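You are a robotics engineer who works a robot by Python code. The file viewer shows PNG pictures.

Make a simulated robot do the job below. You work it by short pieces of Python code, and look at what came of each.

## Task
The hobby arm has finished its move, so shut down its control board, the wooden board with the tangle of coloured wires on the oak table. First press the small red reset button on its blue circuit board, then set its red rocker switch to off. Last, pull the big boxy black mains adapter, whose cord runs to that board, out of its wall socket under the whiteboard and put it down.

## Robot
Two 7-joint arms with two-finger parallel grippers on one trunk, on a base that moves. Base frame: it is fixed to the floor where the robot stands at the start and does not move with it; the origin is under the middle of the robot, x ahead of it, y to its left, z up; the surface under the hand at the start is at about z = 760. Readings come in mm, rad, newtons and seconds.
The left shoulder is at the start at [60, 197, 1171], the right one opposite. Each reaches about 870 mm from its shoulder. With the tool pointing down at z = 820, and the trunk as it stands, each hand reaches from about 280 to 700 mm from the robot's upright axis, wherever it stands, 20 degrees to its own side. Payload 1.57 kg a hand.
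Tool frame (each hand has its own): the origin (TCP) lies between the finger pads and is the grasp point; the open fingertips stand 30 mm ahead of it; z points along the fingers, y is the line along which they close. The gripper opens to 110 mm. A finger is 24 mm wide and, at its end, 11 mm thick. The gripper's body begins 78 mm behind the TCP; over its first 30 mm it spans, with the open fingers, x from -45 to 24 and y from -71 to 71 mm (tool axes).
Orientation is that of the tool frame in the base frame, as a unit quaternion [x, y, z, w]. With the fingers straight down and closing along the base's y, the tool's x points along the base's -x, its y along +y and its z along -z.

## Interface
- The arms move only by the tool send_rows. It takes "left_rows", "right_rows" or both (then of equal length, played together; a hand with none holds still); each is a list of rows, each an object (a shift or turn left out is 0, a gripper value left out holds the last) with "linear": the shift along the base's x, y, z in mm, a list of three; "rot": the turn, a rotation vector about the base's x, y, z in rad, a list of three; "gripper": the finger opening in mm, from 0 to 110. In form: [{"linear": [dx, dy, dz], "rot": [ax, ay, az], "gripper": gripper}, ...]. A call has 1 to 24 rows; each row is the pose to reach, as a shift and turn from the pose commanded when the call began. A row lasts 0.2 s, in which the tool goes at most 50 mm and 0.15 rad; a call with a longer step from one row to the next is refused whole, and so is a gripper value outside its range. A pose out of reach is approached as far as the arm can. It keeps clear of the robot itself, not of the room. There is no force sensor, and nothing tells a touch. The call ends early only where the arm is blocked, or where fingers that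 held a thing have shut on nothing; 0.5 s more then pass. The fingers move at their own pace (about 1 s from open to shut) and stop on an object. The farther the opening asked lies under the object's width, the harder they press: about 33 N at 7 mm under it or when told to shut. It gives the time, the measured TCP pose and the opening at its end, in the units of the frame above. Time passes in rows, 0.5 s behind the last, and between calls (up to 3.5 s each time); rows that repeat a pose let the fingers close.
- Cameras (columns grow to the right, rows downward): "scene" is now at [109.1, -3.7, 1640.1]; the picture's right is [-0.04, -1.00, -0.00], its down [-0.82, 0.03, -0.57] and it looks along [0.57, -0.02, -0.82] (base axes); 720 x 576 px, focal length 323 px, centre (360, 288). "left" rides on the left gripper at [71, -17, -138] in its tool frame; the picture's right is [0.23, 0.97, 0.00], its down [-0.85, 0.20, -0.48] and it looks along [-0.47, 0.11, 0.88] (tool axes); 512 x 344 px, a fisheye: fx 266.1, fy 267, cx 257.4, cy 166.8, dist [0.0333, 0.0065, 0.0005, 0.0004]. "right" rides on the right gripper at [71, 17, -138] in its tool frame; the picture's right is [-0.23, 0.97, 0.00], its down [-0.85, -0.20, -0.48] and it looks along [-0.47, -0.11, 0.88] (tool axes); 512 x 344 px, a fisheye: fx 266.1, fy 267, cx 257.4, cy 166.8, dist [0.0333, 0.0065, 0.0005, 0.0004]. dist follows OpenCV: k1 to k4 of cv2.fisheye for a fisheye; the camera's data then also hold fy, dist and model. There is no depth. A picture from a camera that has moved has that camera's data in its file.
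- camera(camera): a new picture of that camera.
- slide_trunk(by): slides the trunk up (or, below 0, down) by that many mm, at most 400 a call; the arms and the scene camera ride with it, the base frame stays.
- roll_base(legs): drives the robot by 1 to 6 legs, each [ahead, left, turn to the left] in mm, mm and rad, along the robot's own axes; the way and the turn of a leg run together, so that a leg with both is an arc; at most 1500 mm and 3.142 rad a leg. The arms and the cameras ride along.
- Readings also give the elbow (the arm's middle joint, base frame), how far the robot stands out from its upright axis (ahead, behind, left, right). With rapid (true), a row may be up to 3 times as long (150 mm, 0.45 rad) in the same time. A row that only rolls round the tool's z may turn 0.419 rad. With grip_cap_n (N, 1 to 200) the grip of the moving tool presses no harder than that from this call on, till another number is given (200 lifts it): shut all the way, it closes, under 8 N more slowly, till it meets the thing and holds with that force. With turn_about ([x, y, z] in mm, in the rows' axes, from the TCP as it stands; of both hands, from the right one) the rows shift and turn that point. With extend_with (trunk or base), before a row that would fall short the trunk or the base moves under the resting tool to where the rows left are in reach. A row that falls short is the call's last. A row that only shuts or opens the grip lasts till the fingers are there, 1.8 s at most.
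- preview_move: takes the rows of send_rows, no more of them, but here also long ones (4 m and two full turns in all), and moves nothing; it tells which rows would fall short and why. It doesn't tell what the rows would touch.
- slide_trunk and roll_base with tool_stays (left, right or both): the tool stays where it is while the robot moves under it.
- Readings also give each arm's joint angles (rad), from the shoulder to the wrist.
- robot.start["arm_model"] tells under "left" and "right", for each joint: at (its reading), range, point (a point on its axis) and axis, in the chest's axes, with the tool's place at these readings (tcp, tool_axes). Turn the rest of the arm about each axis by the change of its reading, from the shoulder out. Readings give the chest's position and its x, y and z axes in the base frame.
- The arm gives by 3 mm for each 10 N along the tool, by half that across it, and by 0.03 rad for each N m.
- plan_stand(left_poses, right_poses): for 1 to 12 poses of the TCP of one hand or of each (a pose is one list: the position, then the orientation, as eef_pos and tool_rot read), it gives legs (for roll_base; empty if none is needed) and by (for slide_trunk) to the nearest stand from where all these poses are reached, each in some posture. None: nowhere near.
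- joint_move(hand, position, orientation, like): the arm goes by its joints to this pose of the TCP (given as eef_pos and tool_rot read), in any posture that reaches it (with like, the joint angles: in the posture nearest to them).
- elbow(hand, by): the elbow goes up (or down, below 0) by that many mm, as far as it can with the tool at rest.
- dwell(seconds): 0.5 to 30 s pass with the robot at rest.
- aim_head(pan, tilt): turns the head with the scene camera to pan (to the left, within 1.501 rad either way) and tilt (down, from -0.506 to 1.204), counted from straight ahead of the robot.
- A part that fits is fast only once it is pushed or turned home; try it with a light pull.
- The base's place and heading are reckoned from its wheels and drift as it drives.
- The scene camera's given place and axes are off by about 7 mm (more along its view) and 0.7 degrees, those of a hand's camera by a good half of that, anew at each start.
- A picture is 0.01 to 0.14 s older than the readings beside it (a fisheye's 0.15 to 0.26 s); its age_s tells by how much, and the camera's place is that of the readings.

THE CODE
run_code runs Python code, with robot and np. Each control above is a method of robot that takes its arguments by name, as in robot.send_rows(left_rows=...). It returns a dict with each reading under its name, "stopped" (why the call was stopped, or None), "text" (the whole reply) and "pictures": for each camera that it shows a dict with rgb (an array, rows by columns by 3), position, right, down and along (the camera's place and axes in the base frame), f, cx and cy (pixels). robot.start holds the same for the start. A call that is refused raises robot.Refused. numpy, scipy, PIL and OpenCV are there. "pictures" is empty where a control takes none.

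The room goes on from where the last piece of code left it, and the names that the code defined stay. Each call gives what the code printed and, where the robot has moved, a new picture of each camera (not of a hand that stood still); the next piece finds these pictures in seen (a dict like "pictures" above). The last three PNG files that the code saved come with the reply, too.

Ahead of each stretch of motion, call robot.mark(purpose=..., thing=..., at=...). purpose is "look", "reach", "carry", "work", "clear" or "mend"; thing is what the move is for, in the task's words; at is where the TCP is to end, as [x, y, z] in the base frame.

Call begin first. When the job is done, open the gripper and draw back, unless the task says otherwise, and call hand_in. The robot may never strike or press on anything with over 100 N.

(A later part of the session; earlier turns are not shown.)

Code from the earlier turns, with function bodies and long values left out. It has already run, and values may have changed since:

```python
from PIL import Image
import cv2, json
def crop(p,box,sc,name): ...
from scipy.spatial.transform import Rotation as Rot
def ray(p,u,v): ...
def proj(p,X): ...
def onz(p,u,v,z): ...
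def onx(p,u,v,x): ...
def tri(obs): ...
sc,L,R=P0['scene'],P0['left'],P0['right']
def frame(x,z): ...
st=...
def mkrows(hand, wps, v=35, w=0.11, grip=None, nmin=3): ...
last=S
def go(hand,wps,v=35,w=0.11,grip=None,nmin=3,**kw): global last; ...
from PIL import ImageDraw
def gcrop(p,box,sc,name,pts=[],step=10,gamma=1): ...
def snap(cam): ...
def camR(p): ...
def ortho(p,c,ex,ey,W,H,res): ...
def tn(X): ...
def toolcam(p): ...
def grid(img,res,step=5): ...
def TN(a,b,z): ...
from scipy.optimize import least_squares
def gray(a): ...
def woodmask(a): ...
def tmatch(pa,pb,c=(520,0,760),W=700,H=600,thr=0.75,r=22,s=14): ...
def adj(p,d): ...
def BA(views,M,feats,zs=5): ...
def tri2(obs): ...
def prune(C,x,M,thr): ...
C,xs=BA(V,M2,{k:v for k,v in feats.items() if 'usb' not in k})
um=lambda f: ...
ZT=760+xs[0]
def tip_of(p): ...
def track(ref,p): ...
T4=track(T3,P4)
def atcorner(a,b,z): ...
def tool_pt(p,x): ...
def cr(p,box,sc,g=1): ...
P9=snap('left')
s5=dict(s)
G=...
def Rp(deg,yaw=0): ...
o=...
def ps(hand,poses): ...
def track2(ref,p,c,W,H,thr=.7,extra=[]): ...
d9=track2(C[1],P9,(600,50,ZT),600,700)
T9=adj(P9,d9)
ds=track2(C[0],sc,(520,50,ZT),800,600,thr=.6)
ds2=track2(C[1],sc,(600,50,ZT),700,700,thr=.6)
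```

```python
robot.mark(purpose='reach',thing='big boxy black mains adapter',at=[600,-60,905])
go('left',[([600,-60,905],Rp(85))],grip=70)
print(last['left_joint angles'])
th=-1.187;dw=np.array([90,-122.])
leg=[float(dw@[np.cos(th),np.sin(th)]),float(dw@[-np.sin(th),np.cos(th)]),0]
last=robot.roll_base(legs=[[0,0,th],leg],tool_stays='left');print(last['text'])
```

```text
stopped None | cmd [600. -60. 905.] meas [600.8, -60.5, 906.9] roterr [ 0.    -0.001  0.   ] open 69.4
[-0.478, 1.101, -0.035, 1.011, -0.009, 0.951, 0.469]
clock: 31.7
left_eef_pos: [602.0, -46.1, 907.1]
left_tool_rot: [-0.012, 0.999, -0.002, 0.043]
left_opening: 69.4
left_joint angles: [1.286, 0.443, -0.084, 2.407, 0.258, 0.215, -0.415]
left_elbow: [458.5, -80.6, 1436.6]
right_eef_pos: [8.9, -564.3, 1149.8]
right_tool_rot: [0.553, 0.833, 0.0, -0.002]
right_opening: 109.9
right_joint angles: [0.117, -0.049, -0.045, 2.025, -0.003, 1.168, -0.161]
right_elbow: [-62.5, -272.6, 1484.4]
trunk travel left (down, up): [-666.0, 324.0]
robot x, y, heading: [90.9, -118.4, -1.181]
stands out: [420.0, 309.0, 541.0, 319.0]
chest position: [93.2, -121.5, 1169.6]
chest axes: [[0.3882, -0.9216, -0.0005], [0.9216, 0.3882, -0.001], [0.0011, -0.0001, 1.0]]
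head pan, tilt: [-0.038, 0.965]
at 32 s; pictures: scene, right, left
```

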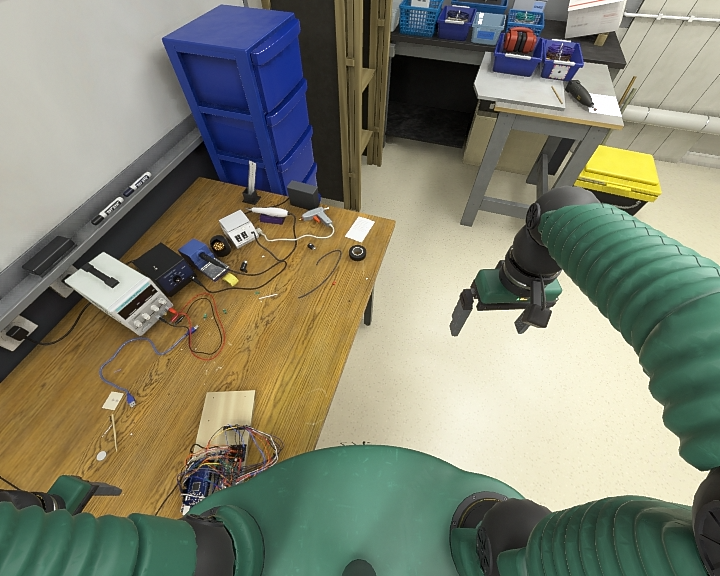

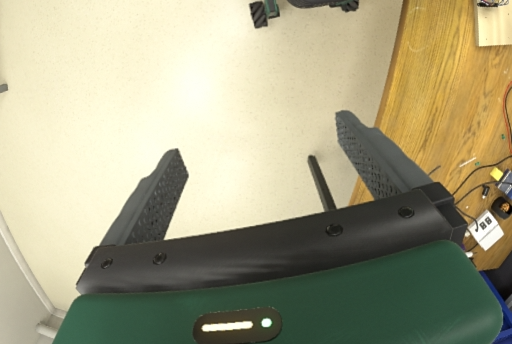

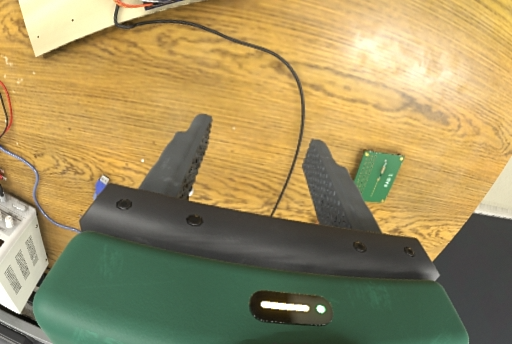

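```python
st['left']=(np.array(last['left_eef_pos'])-[0,0,1.8],Rot.from_quat(last['left_tool_rot']))
P10=snap('left');sA=snap('scene')
robot.mark(purpose='look',thing='big boxy black mains adapter',at=[float(x) for x in st['left'][0]])
last=robot.aim_head(pan=1.19,tilt=0.9)
sB=snap('scene')
print([onz(sA,*uv,1030).round() for uv in [(187,515),(205,500),(230,488),(275,462),(360,445)]])
d10=track2(C[0],P10,(560,50,ZT),600,400)
gcrop(sB,(260,330,560,576),4,'a.png',step=20)
print('white wire',tri([(C[1],157,131),(T4,139,149)]),tri([(C[0],97,27),(C[1],128,119)]))
```

```text
[array([ 380., -123., 1030.]), array([ 366., -149., 1030.]), array([ 338., -177., 1030.]), array([ 289., -235., 1030.]), array([ 165., -309., 1030.])]
3 [  3.8609 -11.5918  -0.5898  -0.0016  -0.0021  -0.0047] 0.12253654237084577
white wire (array([ 415.6, -178.9,  728. ]), [3.1, 3.1]) (array([ 391. , -143.5,  799.3]), [0.2, 0.2])
at 33 s; pictures: scene, a.png
```

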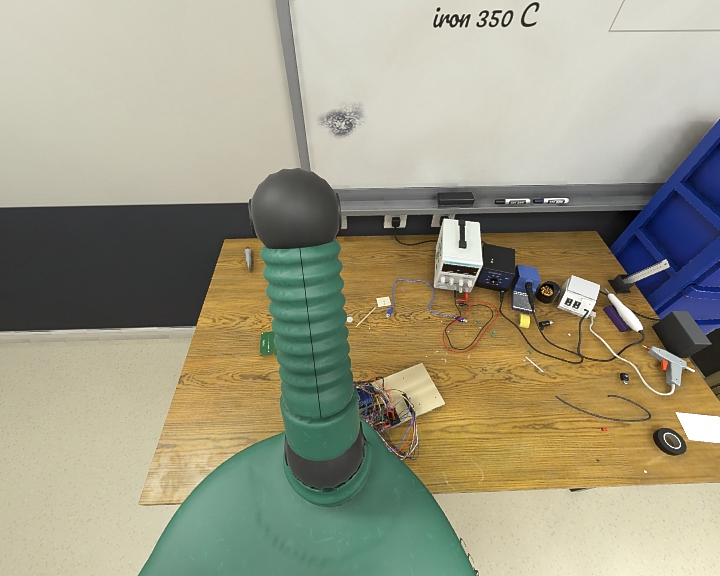

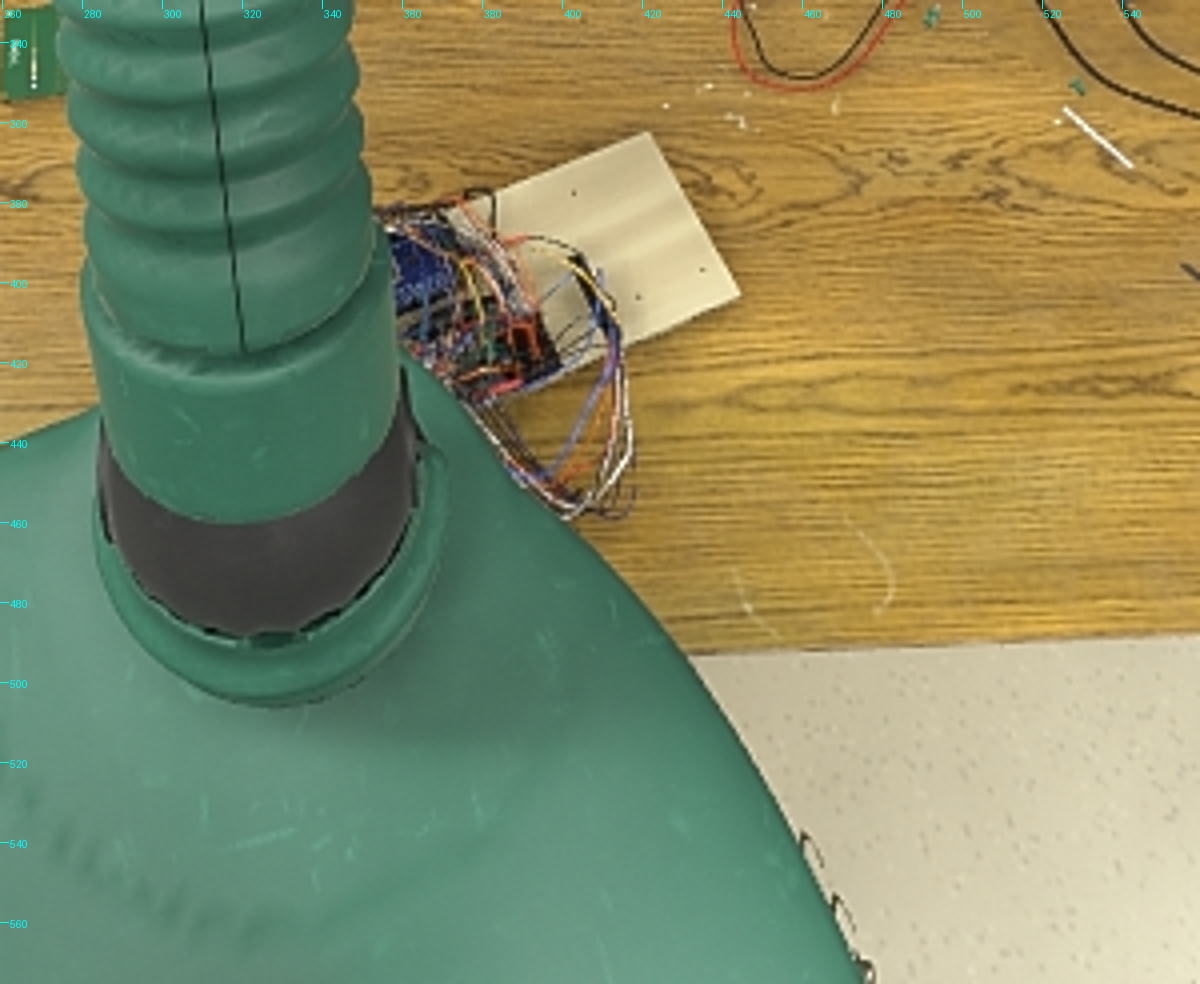

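```python
RG=Rp(20,0.022)
wp=[([960,-68,975],RG)]
pv=robot.preview_move(left_rows=mkrows('left',wp))['text'];print(pv)
if 'every row' in pv:
    robot.mark(purpose='reach',thing='big boxy black mains adapter',at=[960,-68,865])
    go('left',wp);print(last['left_joint angles'],last['chest position'])
    if last['stopped'] is None and np.linalg.norm(np.array(last['left_eef_pos'])-wp[0][0])<8:
        last=robot.slide_trunk(by=-110);print(last['text'])
        st['left']=(st['left'][0]-[0,0,110],RG)
Q1=snap('left');gcrop(Q1,(170,70,350,220),7,'a.png',gamma=.7)
```

```text
every row is in reach
stopped None | cmd [960. -68. 975.] meas [958.5, -68.4, 976.5] roterr [ 0.    -0.001  0.002] open 69.4
[1.562, 0.991, 0.415, 1.778, 0.0, -0.789, -0.367] [94.4, -121.9, 1171.5]
clock: 39.2
left_eef_pos: [957.9, -68.7, 867.5]
left_tool_rot: [-0.01, 0.819, 0.007, 0.574]
left_opening: 69.4
left_joint angles: [1.574, 0.991, 0.431, 1.78, 0.003, -0.787, -0.38]
left_elbow: [558.4, -5.8, 1203.6]
right_eef_pos: [8.2, -563.2, 1040.2]
right_tool_rot: [0.553, 0.833, 0.0, -0.002]
right_opening: 109.9
right_joint angles: [0.141, -0.049, -0.023, 2.023, 0.0, 1.168, -0.164]
right_elbow: [-65.1, -273.4, 1371.9]
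trunk travel left (down, up): [-556.0, 434.0]
robot x, y, heading: [90.8, -118.3, -1.181]
stands out: [420.0, 309.0, 866.0, 319.0]
chest position: [95.0, -122.2, 1059.9]
chest axes: [[0.3882, -0.9216, -0.001], [0.9216, 0.3882, -0.0018], [0.0021, -0.0002, 1.0]]
head pan, tilt: [1.19, 0.901]
at 39 s; pictures: scene, right, left, a.png
```

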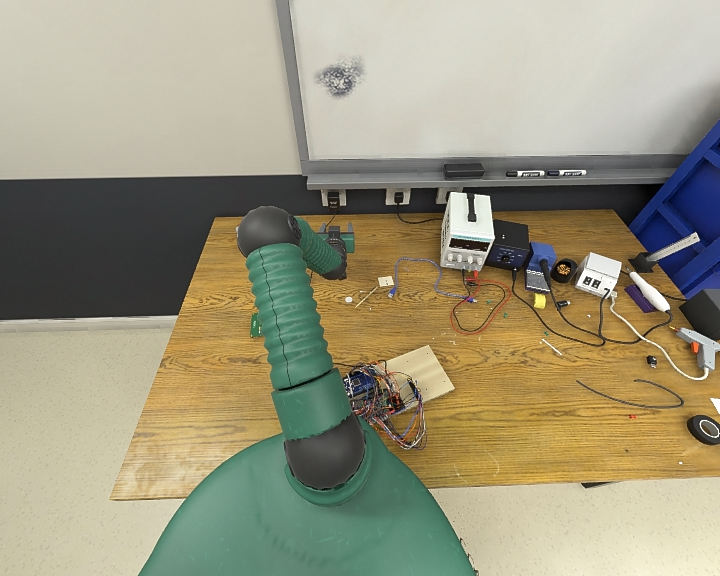

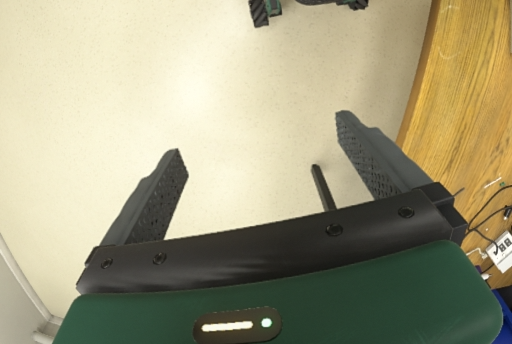

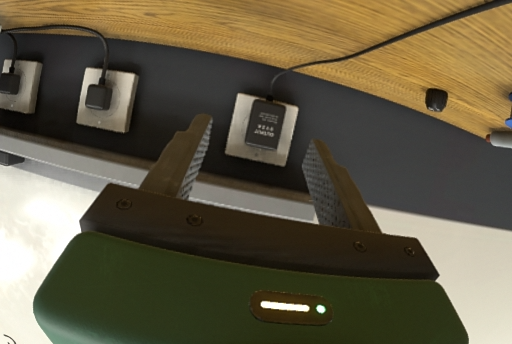

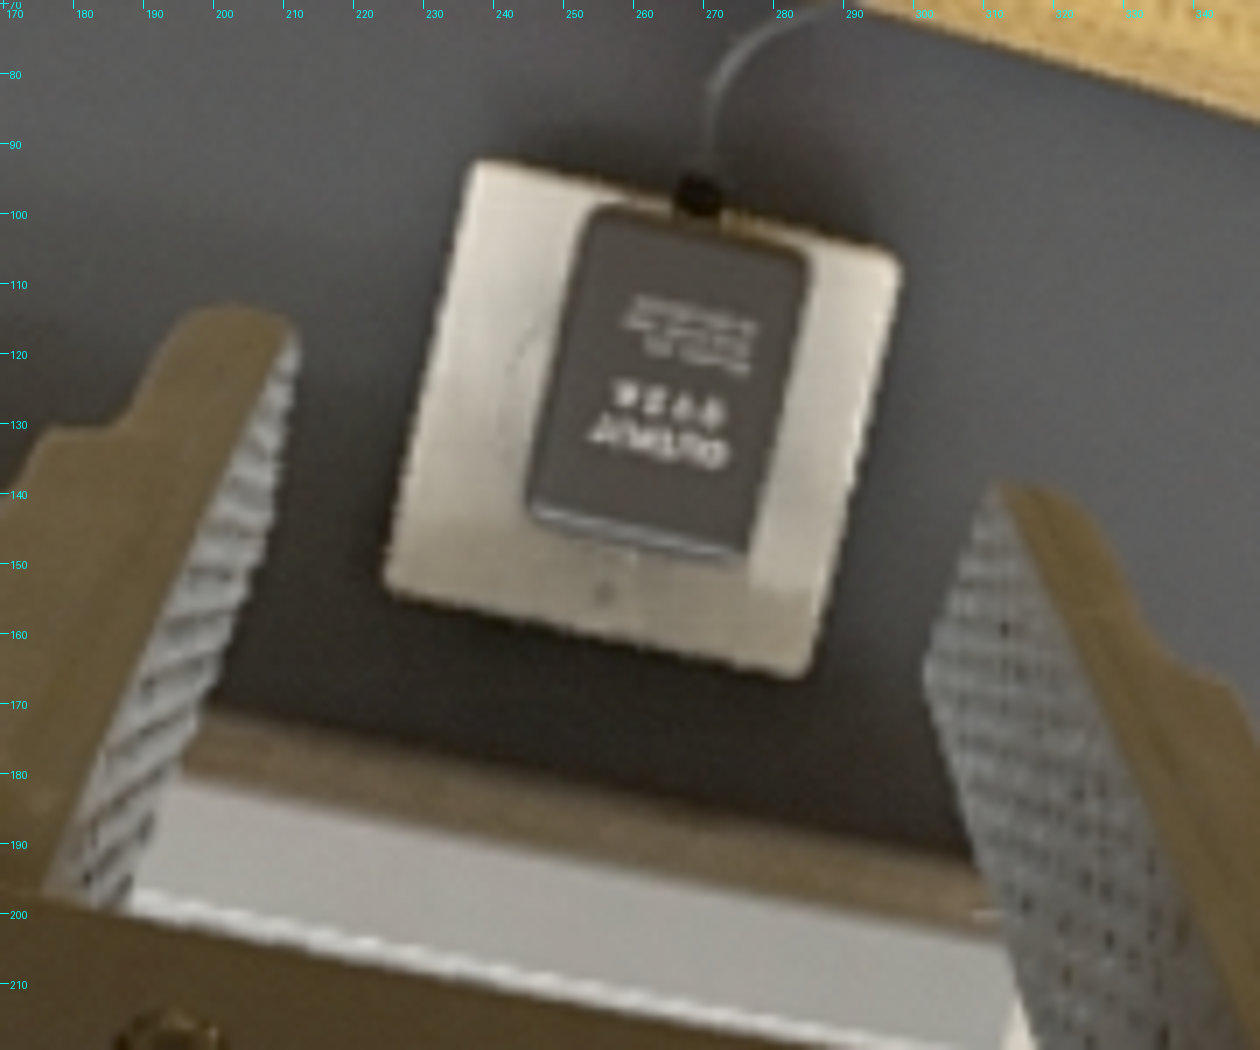

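```python
def fix(p):
    Rc=camR(p);return adj(p,np.r_[Rc.apply(xs[1:4]),Rc.apply(xs[4:7])])
q1=fix(Q1);print(q1['position'])
H1={'p_br':(237,92),'p_bl':(298.7,105.5),'p_tl':(285.3,166.8),'p_tr':(224,153.8),'a_br':(253,98.3),'a_bl':(286,105.7),'a_tl':(276.3,150.8),'a_tr':(244,143.7)}
for k,uv in H1.items(): print(k,onx(q1,*uv,1146 if k[0]=='p' else 1115).round(1))
print('edge',onz(q1,300,73.3,ZT).round(),onz(q1,140,39,ZT).round(),onz(q1,440,115,ZT).round(),'tray',onx(q1,250,207,1090).round(),onx(q1,250,191.5,1090).round())
ac=np.mean([onx(q1,*uv,1115) for k,uv in H1.items() if k[0]=='a'],0);print(ac)
pre=np.array([1045,ac[1]-1.5,ac[2]+13])
print(robot.preview_move(left_rows=mkrows('left',[(pre,RG),(pre+[70,1.5,0],RG)],v=15))['text'])
robot.mark(purpose='reach',thing='big boxy black mains adapter',at=[float(x) for x in pre])
go('left',[(pre,RG)],v=22);print(last['left_joint angles'],last['chest position'])
Q2=snap('left');gcrop(Q2,(170,70,350,220),7,'a.png',gamma=.7)
s=snap('scene');gcrop(s,(295,170,385,250),12,'b.png',gamma=.7)
```

```text
[803.10611784 -90.33465039 847.82602409]
p_br [1146.   -89.   809.1]
p_bl [1146.    -6.6  807.7]
p_tl [1146.    -5.9  890.7]
p_tr [1146.   -88.8  890.1]
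a_br [1115.   -69.3  815.7]
a_bl [1115.   -29.3  815.3]
a_tl [1115.   -28.8  870.2]
a_tr [1115.   -68.3  869.9]
edge [1194.   -4.  754.] [1183. -246.  754.] [1152.  238.  754.] tray [1090.  -49.  937.] [1090.  -52.  919.]
[1115.          -48.92870303  842.75192177]
every row is in reach
stopped None | cmd [1045.   -50.4  855.8] meas [1042.9, -51.3, 856.9] roterr [ 0.    -0.001  0.002] open 69.4
[1.503, 1.175, 0.394, 1.333, -0.019, -0.532, -0.372] [95.4, -122.1, 1059.9]
at 41 s; pictures: scene, left, a.png, b.png
```

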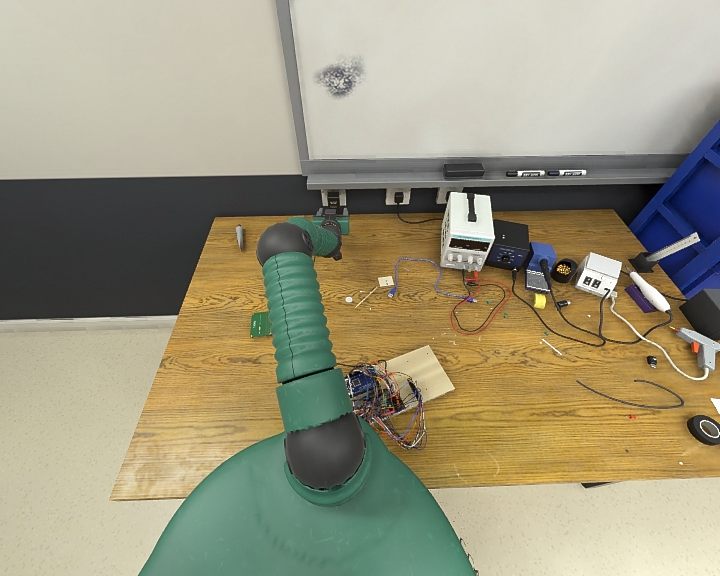

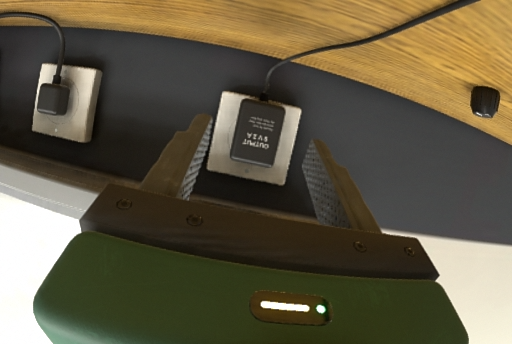

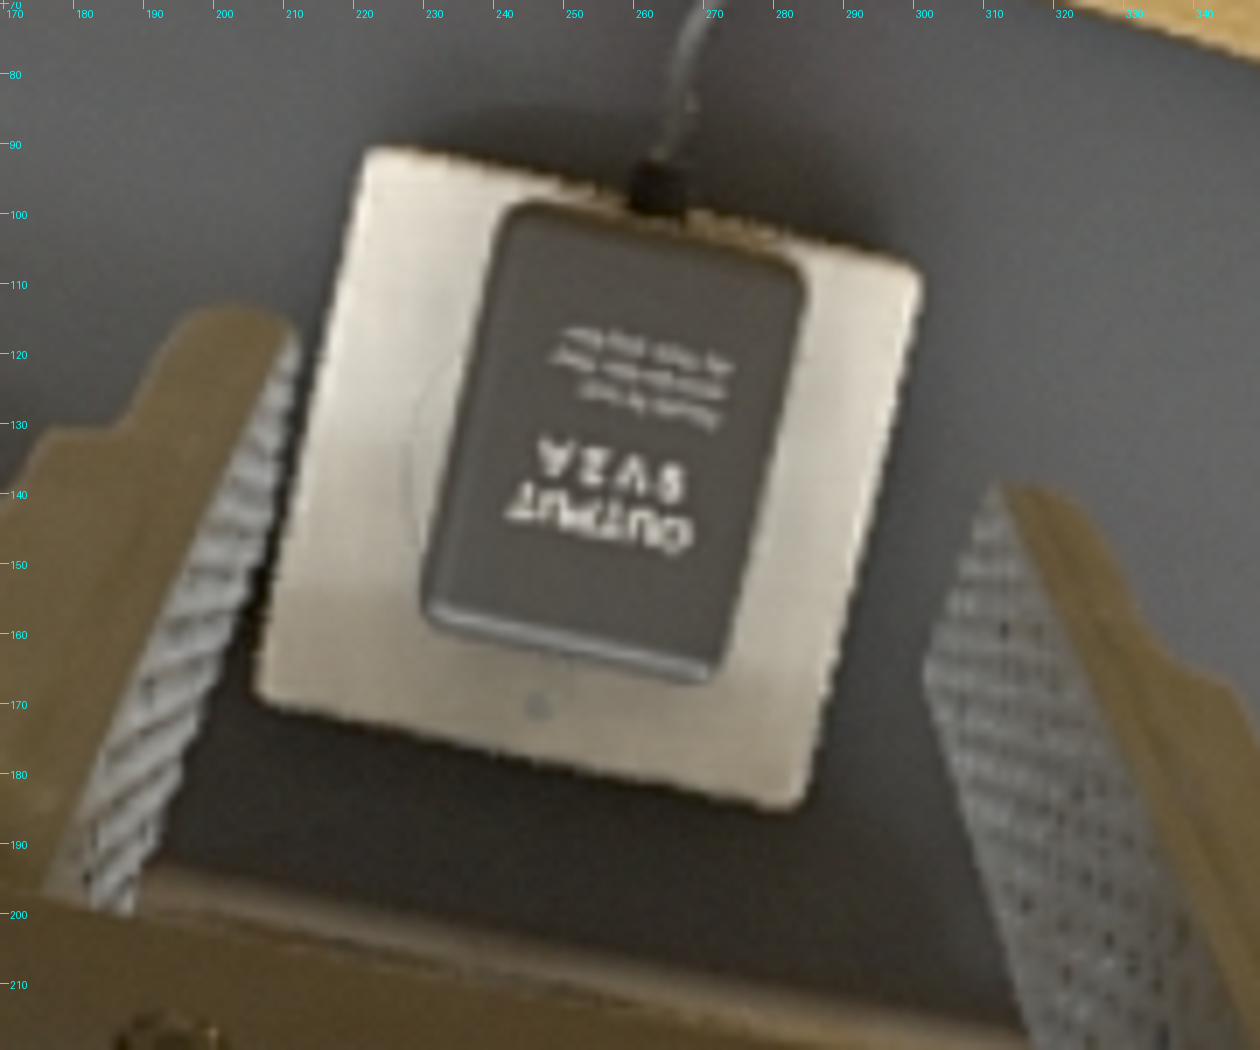

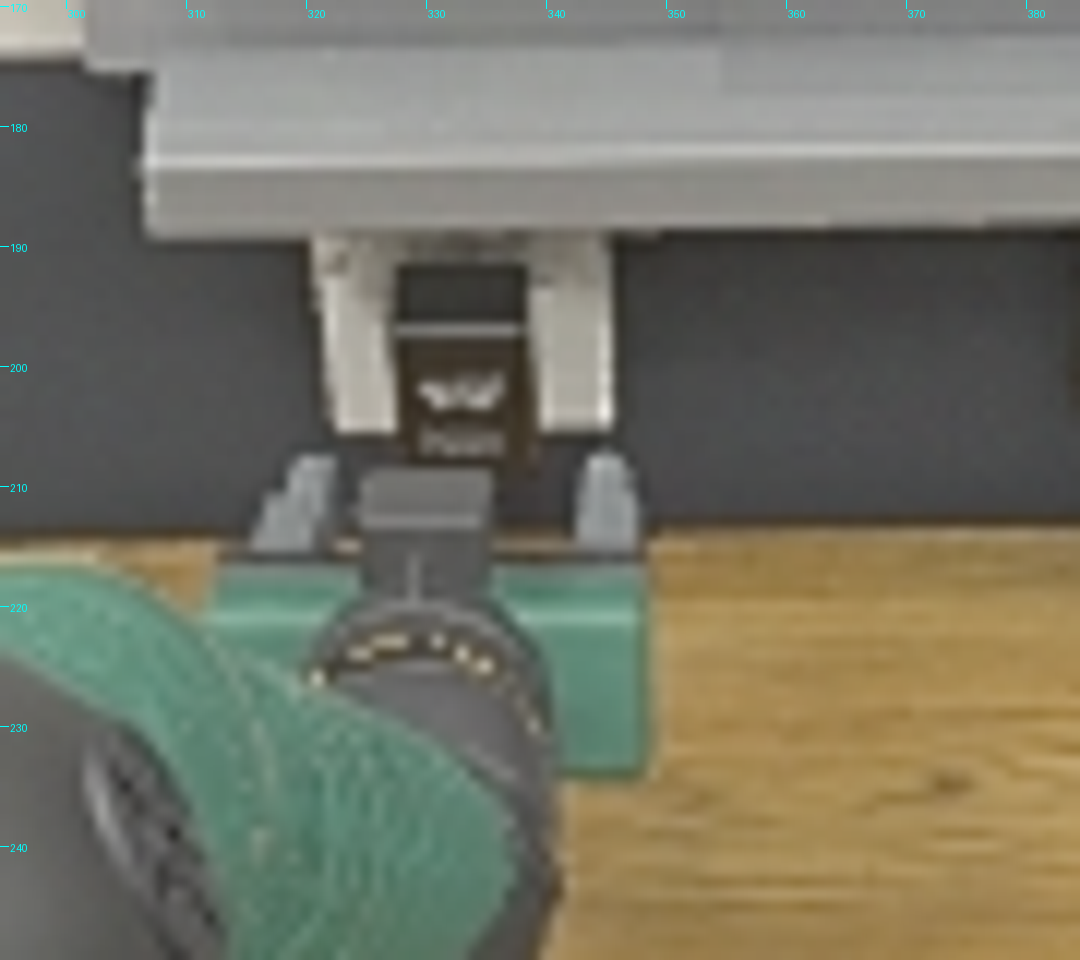

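```python
q2=fix(Q2);print(q2['position'])
H2={'p_br':(221.8,90),'p_bl':(301.8,107.5),'p_tl':(284,186),'p_tr':(205.3,169.3),'a_br':(241.7,96.8),'a_bl':(285.5,107.3),'a_tl':(272.5,168),'a_tr':(228.7,158.5)}
for k in H2: print(k,tri([(q1,*H1[k]),(q2,*H2[k])]))
def size(q,H,c,x):
    P=np.array([onx(q,*uv,x) for k,uv in H.items() if k[0]==c]);return np.linalg.norm(P-np.roll(P,1,0),axis=1).mean().round(2),P.mean(0).round(1)
for c,xx in(('p',(1140,1150,1160,1170)),('a',(1110,1120,1130,1140))):
    for x in xx: print(c,x,size(q1,H1,c,x),size(q2,H2,c,x))
# ECC scale on the wall
for nm,c,W,Hh in (('plate',(1150,-48,849),220,210),('adapter',(1120,-49,843),80,110)):
    a,b=[cv2.cvtColor(ortho(q,c,(0.05,-1,0),(0,0,-1),W,Hh,.42 if nm=='plate' else .55),cv2.COLOR_RGB2GRAY).astype('f4') for q in(q1,q2)]
    m=np.ones(a.shape,'u1')
    if nm=='plate': m[35:-12,45:-45]=0
    cc,Wm=cv2.findTransformECC(a,b,np.eye(2,3,dtype='f4'),cv2.MOTION_AFFINE,(3,200,1e-7),m,5);print(nm,cc,Wm)
# back edge of the table
for p in (q1,q2,s):
    wm=woodmask(cv2.GaussianBlur(p['rgb'],(0,0),.7));pts=[]
    if p is s:
        for u in list(range(225,280,8))+list(range(360,395,8))+list(range(500,610,8)):
            v=np.argmax(wm[200:,u])+200;pts.append(onz(p,u,v,ZT))
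    else:
        for u in range(20,480,12):
            col=wm[:,u];v=np.argmax(np.convolve(~col,np.ones(10),'valid')==10)
            if v>5: pts.append(onz(p,u,v-.5,ZT+4))
    pts=np.array(pts);print(np.polyfit(pts[:,1],pts[:,0],1))
print('front',onz(s,130,499,ZT).round(),onz(s,700,479,ZT).round())
Image.fromarray(np.vstack([ortho(q,(1150,-120,849),(0.05,-1,0),(0,0,-1),1400,400,.5) for q in(q1,q2)])).save('a.png')
```

```text
[889.70527545 -72.93437647 838.32641029]
p_br (array([1148.6,  -88. ,  809.2]), [1.0, 1.0])
p_bl (array([928. , -61.5, 833.6]), [1.6, 1.6])
p_tl (array([1152.3,   -4.8,  890.8]), [0.8, 0.8])
p_tr (array([1166.1,  -88.5,  892.1]), [0.5, 0.5])
a_br (array([1103.6,  -69. ,  816.7]), [1.1, 1.1])
a_bl (array([823.3, -86.1, 845.4]), [0.4, 0.4])
a_tl (array([1110. ,  -29.8,  869.1]), [0.7, 0.7])
a_tr (array([1119.4,  -67.7,  869.7]), [0.6, 0.6])
p 1140 (np.float64(80.9), array([1140. ,  -48.3,  849.4])) (np.float64(77.63), array([1140. ,  -47.7,  848.6]))
p 1150 (np.float64(83.3), array([1150. ,  -47.1,  849.4])) (np.float64(80.73), array([1150. ,  -46.7,  849. ]))
p 1160 (np.float64(85.7), array([1160. ,  -45.8,  849.4])) (np.float64(83.83), array([1160. ,  -45.7,  849.4]))
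p 1170 (np.float64(88.1), array([1170. ,  -44.6,  849.5])) (np.float64(86.93), array([1170. ,  -44.6,  849.8]))
a 1110 (np.float64(46.42), array([1110. ,  -49.6,  842.8])) (np.float64(44.97), array([1110. ,  -48.9,  842.1]))
a 1120 (np.float64(47.93), array([1120. ,  -48.3,  842.7])) (np.float64(47.01), array([1120. ,  -47.8,  842.3]))
a 1130 (np.float64(49.44), array([1130. ,  -46.9,  842.5])) (np.float64(49.05), array([1130. ,  -46.7,  842.5]))
a 1140 (np.float64(50.95), array([1140. ,  -45.6,  842.3])) (np.float64(51.09), array([1140. ,  -45.6,  842.6]))
plate 0.9804329466286893 [[ 0.9689861   0.00470993  1.2822303 ]
 [-0.00092038  0.97061706  4.569719  ]]
adapter 0.9754164648301137 [[ 0.9734132  -0.00095413  0.16088116]
 [ 0.00194149  0.97739446  1.3395294 ]]
[  -0.05422271 1169.9876765 ]
[  -0.0414107  1175.34949159]
[  -0.04755668 1157.72122482]
front [249. 321. 754.] [ 306. -861.  754.]
at 41 s; pictures: a.png
```

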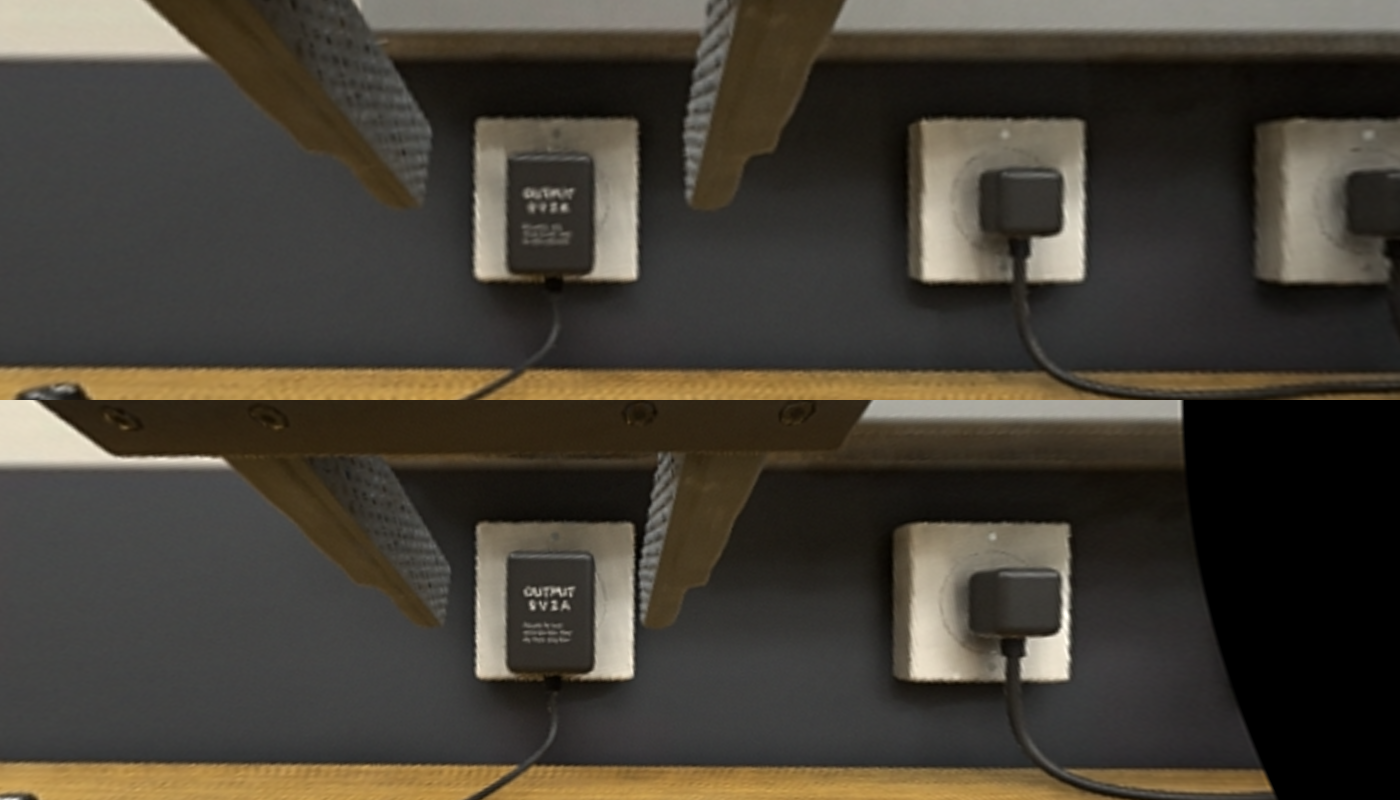

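```python
tp=[proj(s,Q2['tp']+Q2['tr'].apply([-12,y,30.5])) for y in (39,-39)];print(tp)
off=np.mean(tp,0)-np.array([(320.7+344.7)/2,207.2]);print(off)
for nm,uv,ks in (('plate bottom',(334,205.3),('p_br','p_bl')),('adapter top front',(332.8,197),('a_tl','a_tr'))):
    print(nm,tri([(s,*(off+uv)),(q2,*np.mean([H2[k] for k in ks],0))]))
print('top rear',onz(s,*(off+(332.8,191.5)),871))
print('tray',tri([(s,*(off+(332,188.7))),(q1,250,191.5)]),tri([(s,*(off+(332,183))),(q1,247,207)]))
RG=Rp(20,0.048)
print(robot.preview_move(left_rows=mkrows('left',[([1128,-47,856],RG)],v=8))['text'])
```

```text
[array([324.24313812, 205.04774161]), array([347.48229053, 204.95969869])]
[ 3.16271433 -2.19627985]
plate bottom (array([1150.4,  -47.4,  809.3]), [0.1, 0.1])
adapter top front (array([1116.4,  -48.5,  869.1]), [0.3, 0.3])
top rear [1145.10619255  -47.08205091  871.        ]
tray (array([1091.1,  -51.6,  919.1]), [0.8, 0.8]) (array([1093.6,  -51.7,  938.3]), [0.1, 0.1])
every row is in reach
at 41 s; pictures: scene
```

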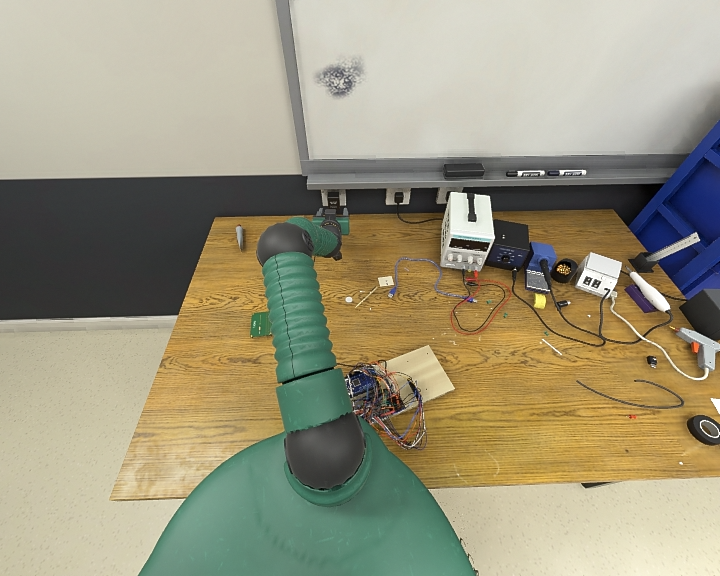

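```python
g=np.array([1113.5,-48.3,853])
robot.mark(purpose='reach',thing='big boxy black mains adapter',at=[float(x) for x in g])
go('left',[(g,RG)],v=16,grip=58);print(last['left_joint angles'],last['chest position'])
Q3=snap('left');gcrop(Q3,(170,70,350,220),7,'a.png',gamma=.7)
s=snap('scene');gcrop(s,(295,170,385,250),12,'b.png',gamma=.7)
```

```text
stopped None | cmd [1113.5  -48.3  853. ] meas [1112.1, -49.5, 854.4] roterr [0.001 0.001 0.006] open 57.5
[1.356, 1.389, 0.298, 0.803, 0.112, -0.26, -0.41] [94.1, -122.5, 1060.2]
at 42 s; pictures: scene, left, a.png, b.png
```

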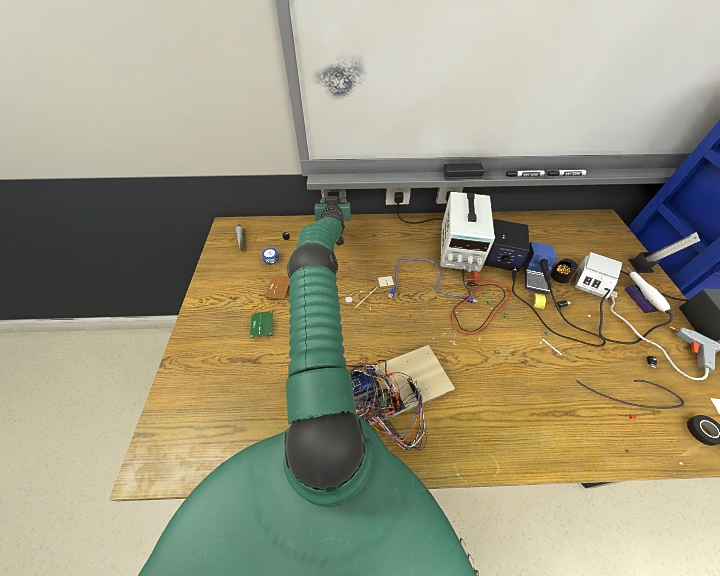

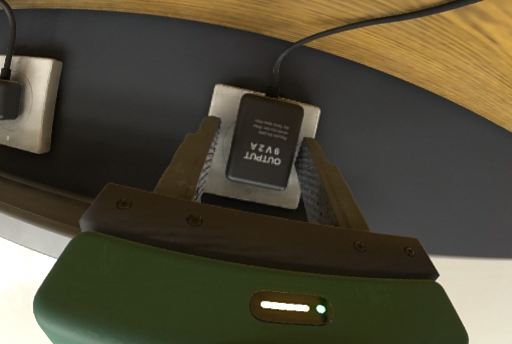

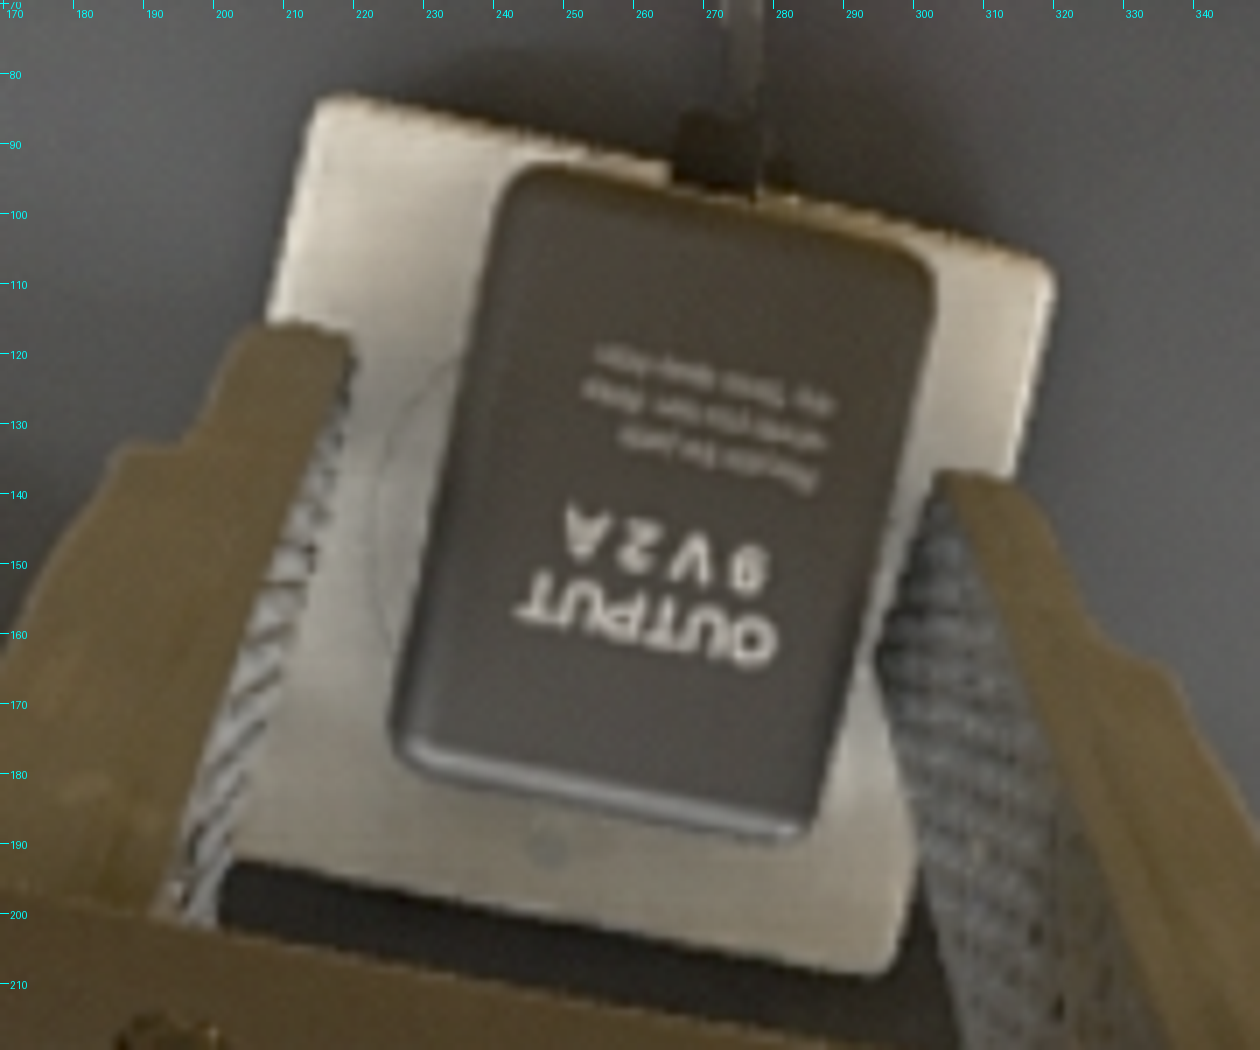

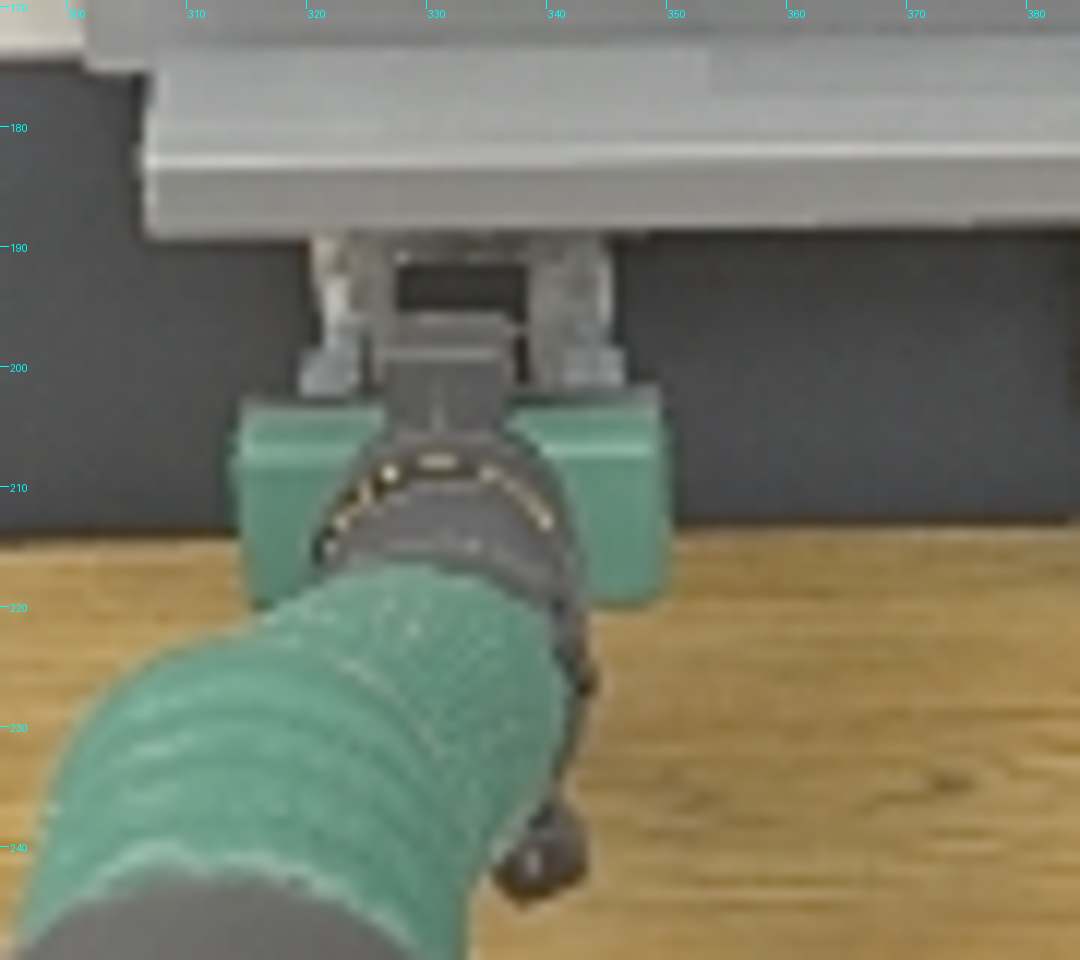

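```python
q3=fix(Q3);print(q3['position'])
H3={'p_br':(214.5,82),'p_bl':(321.3,107),'p_tl':(297,209.5),'p_tr':(194,191),'a_br':(242.3,90.5),'a_bl':(304.8,106),'a_tl':(285,191.5),'a_tr':(223.7,179.3)}
for c,xx in(('p',(1145,1150,1155,1160)),('a',(1115,1120,1125,1130))):
    for x in xx: print(c,x,size(q1,H1,c,x),size(q2,H2,c,x),size(q3,H3,c,x))
tq=toolcam(Q3)
print('pads',onz(tq,220.3,119,30.5),onz(tq,302.7,137,30.5))
for z in (8,14): print(z,onz(tq,229.5,150,z),onz(tq,291.7,163,z))
```

```text
[958.52278696 -75.53952757 835.62546945]
p 1145 (np.float64(82.1), array([1145. ,  -47.7,  849.4])) (np.float64(79.18), array([1145. ,  -47.2,  848.8])) (np.float64(78.69), array([1145. ,  -47. ,  849.4]))
p 1150 (np.float64(83.3), array([1150. ,  -47.1,  849.4])) (np.float64(80.73), array([1150. ,  -46.7,  849. ])) (np.float64(80.8), array([1150. ,  -46.2,  849.7]))
p 1155 (np.float64(84.5), array([1155. ,  -46.5,  849.4])) (np.float64(82.28), array([1155. ,  -46.2,  849.2])) (np.float64(82.91), array([1155. ,  -45.5,  850.1]))
p 1160 (np.float64(85.7), array([1160. ,  -45.8,  849.4])) (np.float64(83.83), array([1160. ,  -45.7,  849.4])) (np.float64(85.02), array([1160. ,  -44.7,  850.5]))
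a 1115 (np.float64(47.17), array([1115. ,  -48.9,  842.8])) (np.float64(45.99), array([1115. ,  -48.3,  842.2])) (np.float64(46.32), array([1115. ,  -48.6,  842.8]))
a 1120 (np.float64(47.93), array([1120. ,  -48.3,  842.7])) (np.float64(47.01), array([1120. ,  -47.8,  842.3])) (np.float64(47.8), array([1120. ,  -47.7,  843.1]))
a 1125 (np.float64(48.68), array([1125. ,  -47.6,  842.6])) (np.float64(48.03), array([1125. ,  -47.2,  842.4])) (np.float64(49.28), array([1125. ,  -46.9,  843.3]))
a 1130 (np.float64(49.44), array([1130. ,  -46.9,  842.5])) (np.float64(49.05), array([1130. ,  -46.7,  842.5])) (np.float64(50.76), array([1130. ,  -46. ,  843.5]))
pads [ 11.07662254 -28.76167113  30.5       ] [11.24061721 28.74983858 30.5       ]
8 [  0.78181535 -18.33512482   8.        ] [ 0.84868306 21.1091126   8.        ]
14 [ -2.09401474 -18.37751901  14.        ] [-2.02440842 22.68218206 14.        ]
at 42 s; pictures: none, as the robot has not moved
```

```python
wn=np.array([np.cos(.048),np.sin(.048),0])
g2=g+[1.5,1.6,0]
robot.mark(purpose='reach',thing='big boxy black mains adapter',at=[float(x) for x in g2])
last=robot.send_rows(left_rows=[{'linear':[1.5,1.6,0],'gripper':50},{'linear':[1.5,1.6,0],'gripper':0}]);st['left']=(g2,RG)
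print(last['stopped'],last['left_opening'],last['left_eef_pos'])
Q4=snap('left')
if 30<last['left_opening']<46:
    out=g2-70*wn
    robot.mark(purpose='work',thing='big boxy black mains adapter',at=[float(x) for x in out])
    go('left',[(out,RG)],v=7)
Q5=snap('left');Image.fromarray(np.hstack([cr(q,(170,60,350,220),4,.7) for q in(Q4,Q5)])).save('a.png')
s=snap('scene');gcrop(s,(295,170,385,250),12,'b.png',gamma=.7)
```

```text
None 41.1 [1114.1, -48.2, 856.3]
stopped None | cmd [1045.1  -50.1  853. ] meas [1043.1, -49.5, 854.0] roterr [ 0.003 -0.001  0.003] open 41.1
at 47 s; pictures: scene, left, a.png, b.png
```

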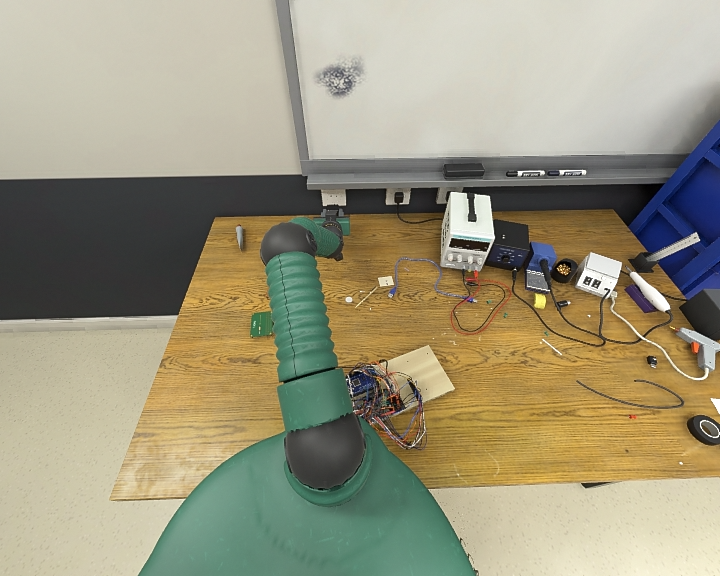

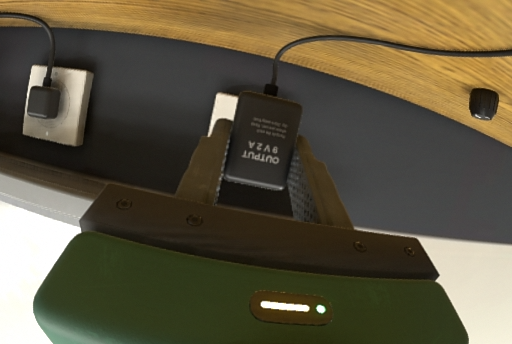

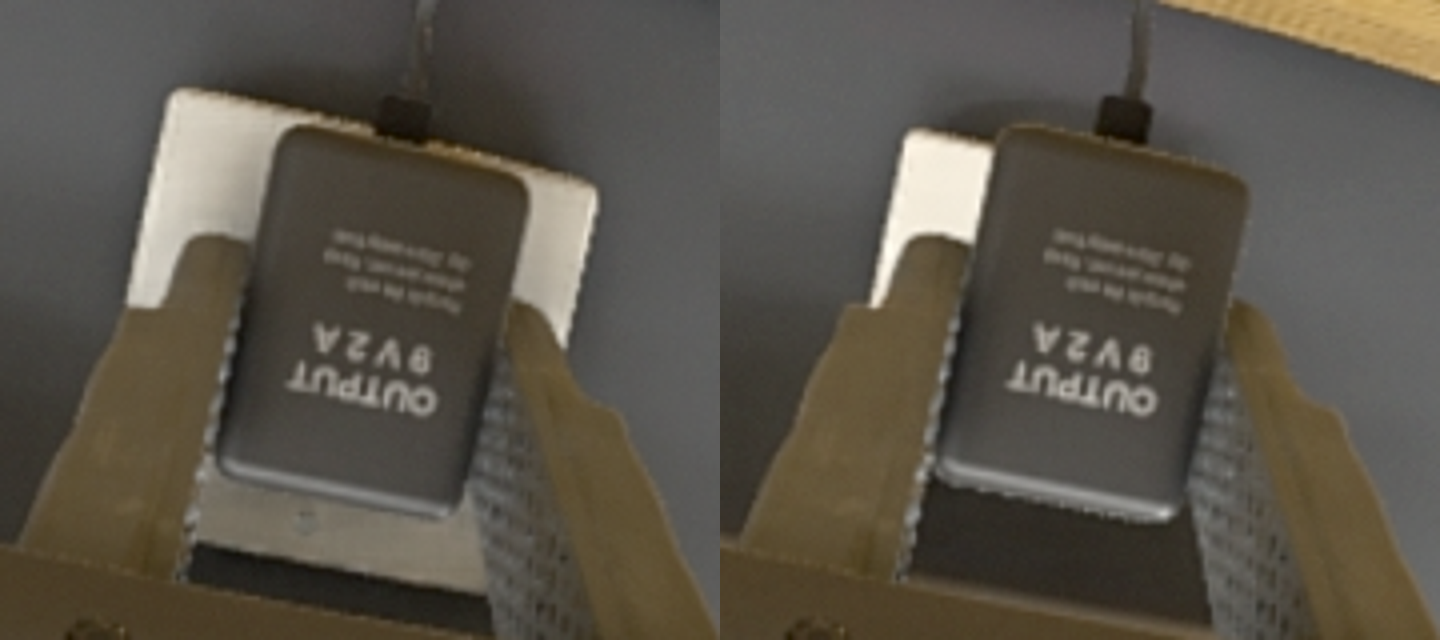

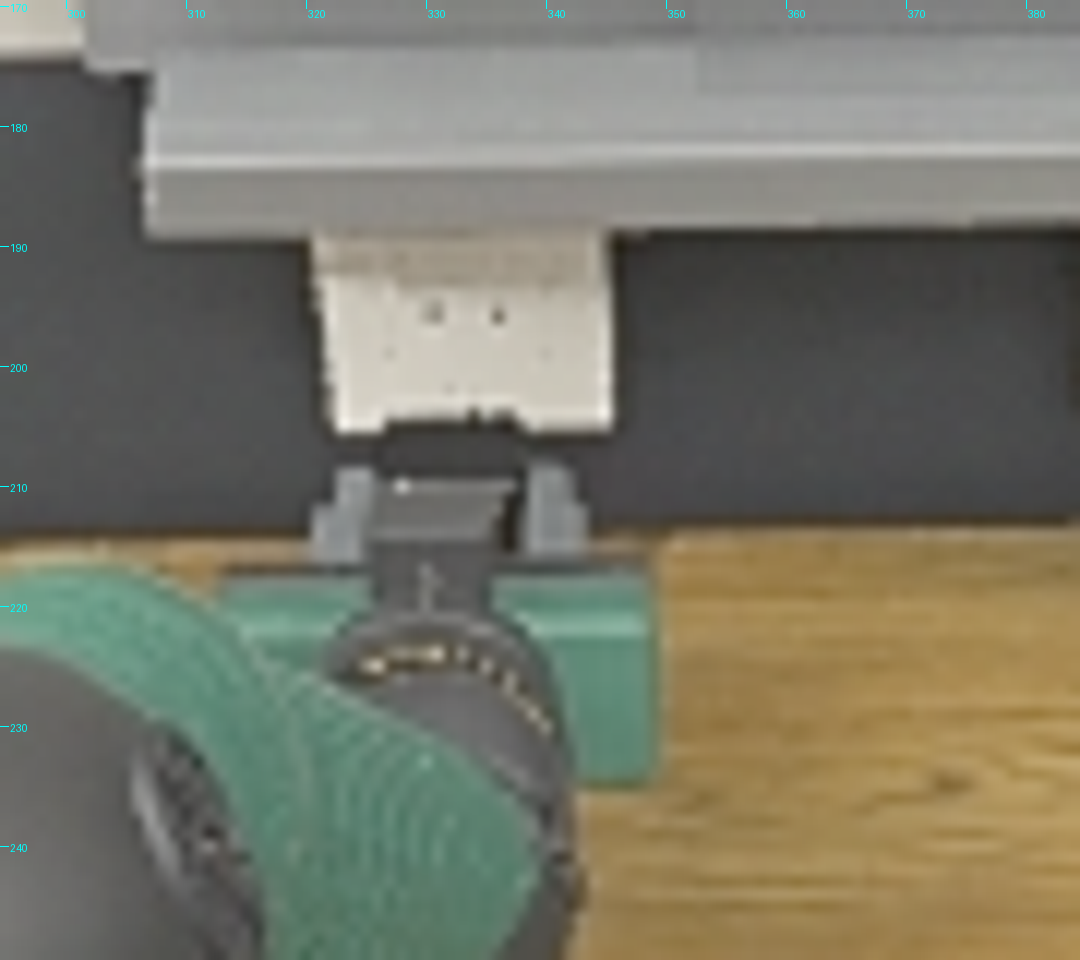

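```python
def top(p):
    im=Image.fromarray(ortho(p,(850,-50,ZT+3),(0,-1,0),(-1,0,0),900,750,1));d=ImageDraw.Draw(im)
    for x in range(500,1250,100):
        for y in range(-400,400,100):
            u=450-(y+50);v=375-(x-850);d.ellipse([u-1,v-1,u+1,v+1],fill=(0,255,255))
            if y==-400: d.text((u+3,v),str(x),fill=(0,255,255))
            if x==1200: d.text((u+3,v),str(y),fill=(0,255,255))
    return im
top(s).save('a.png');top(fix(Q5)).save('b.png');top(sc).save('c.png')
```

```text
at 47 s; pictures: a.png, b.png, c.png
```

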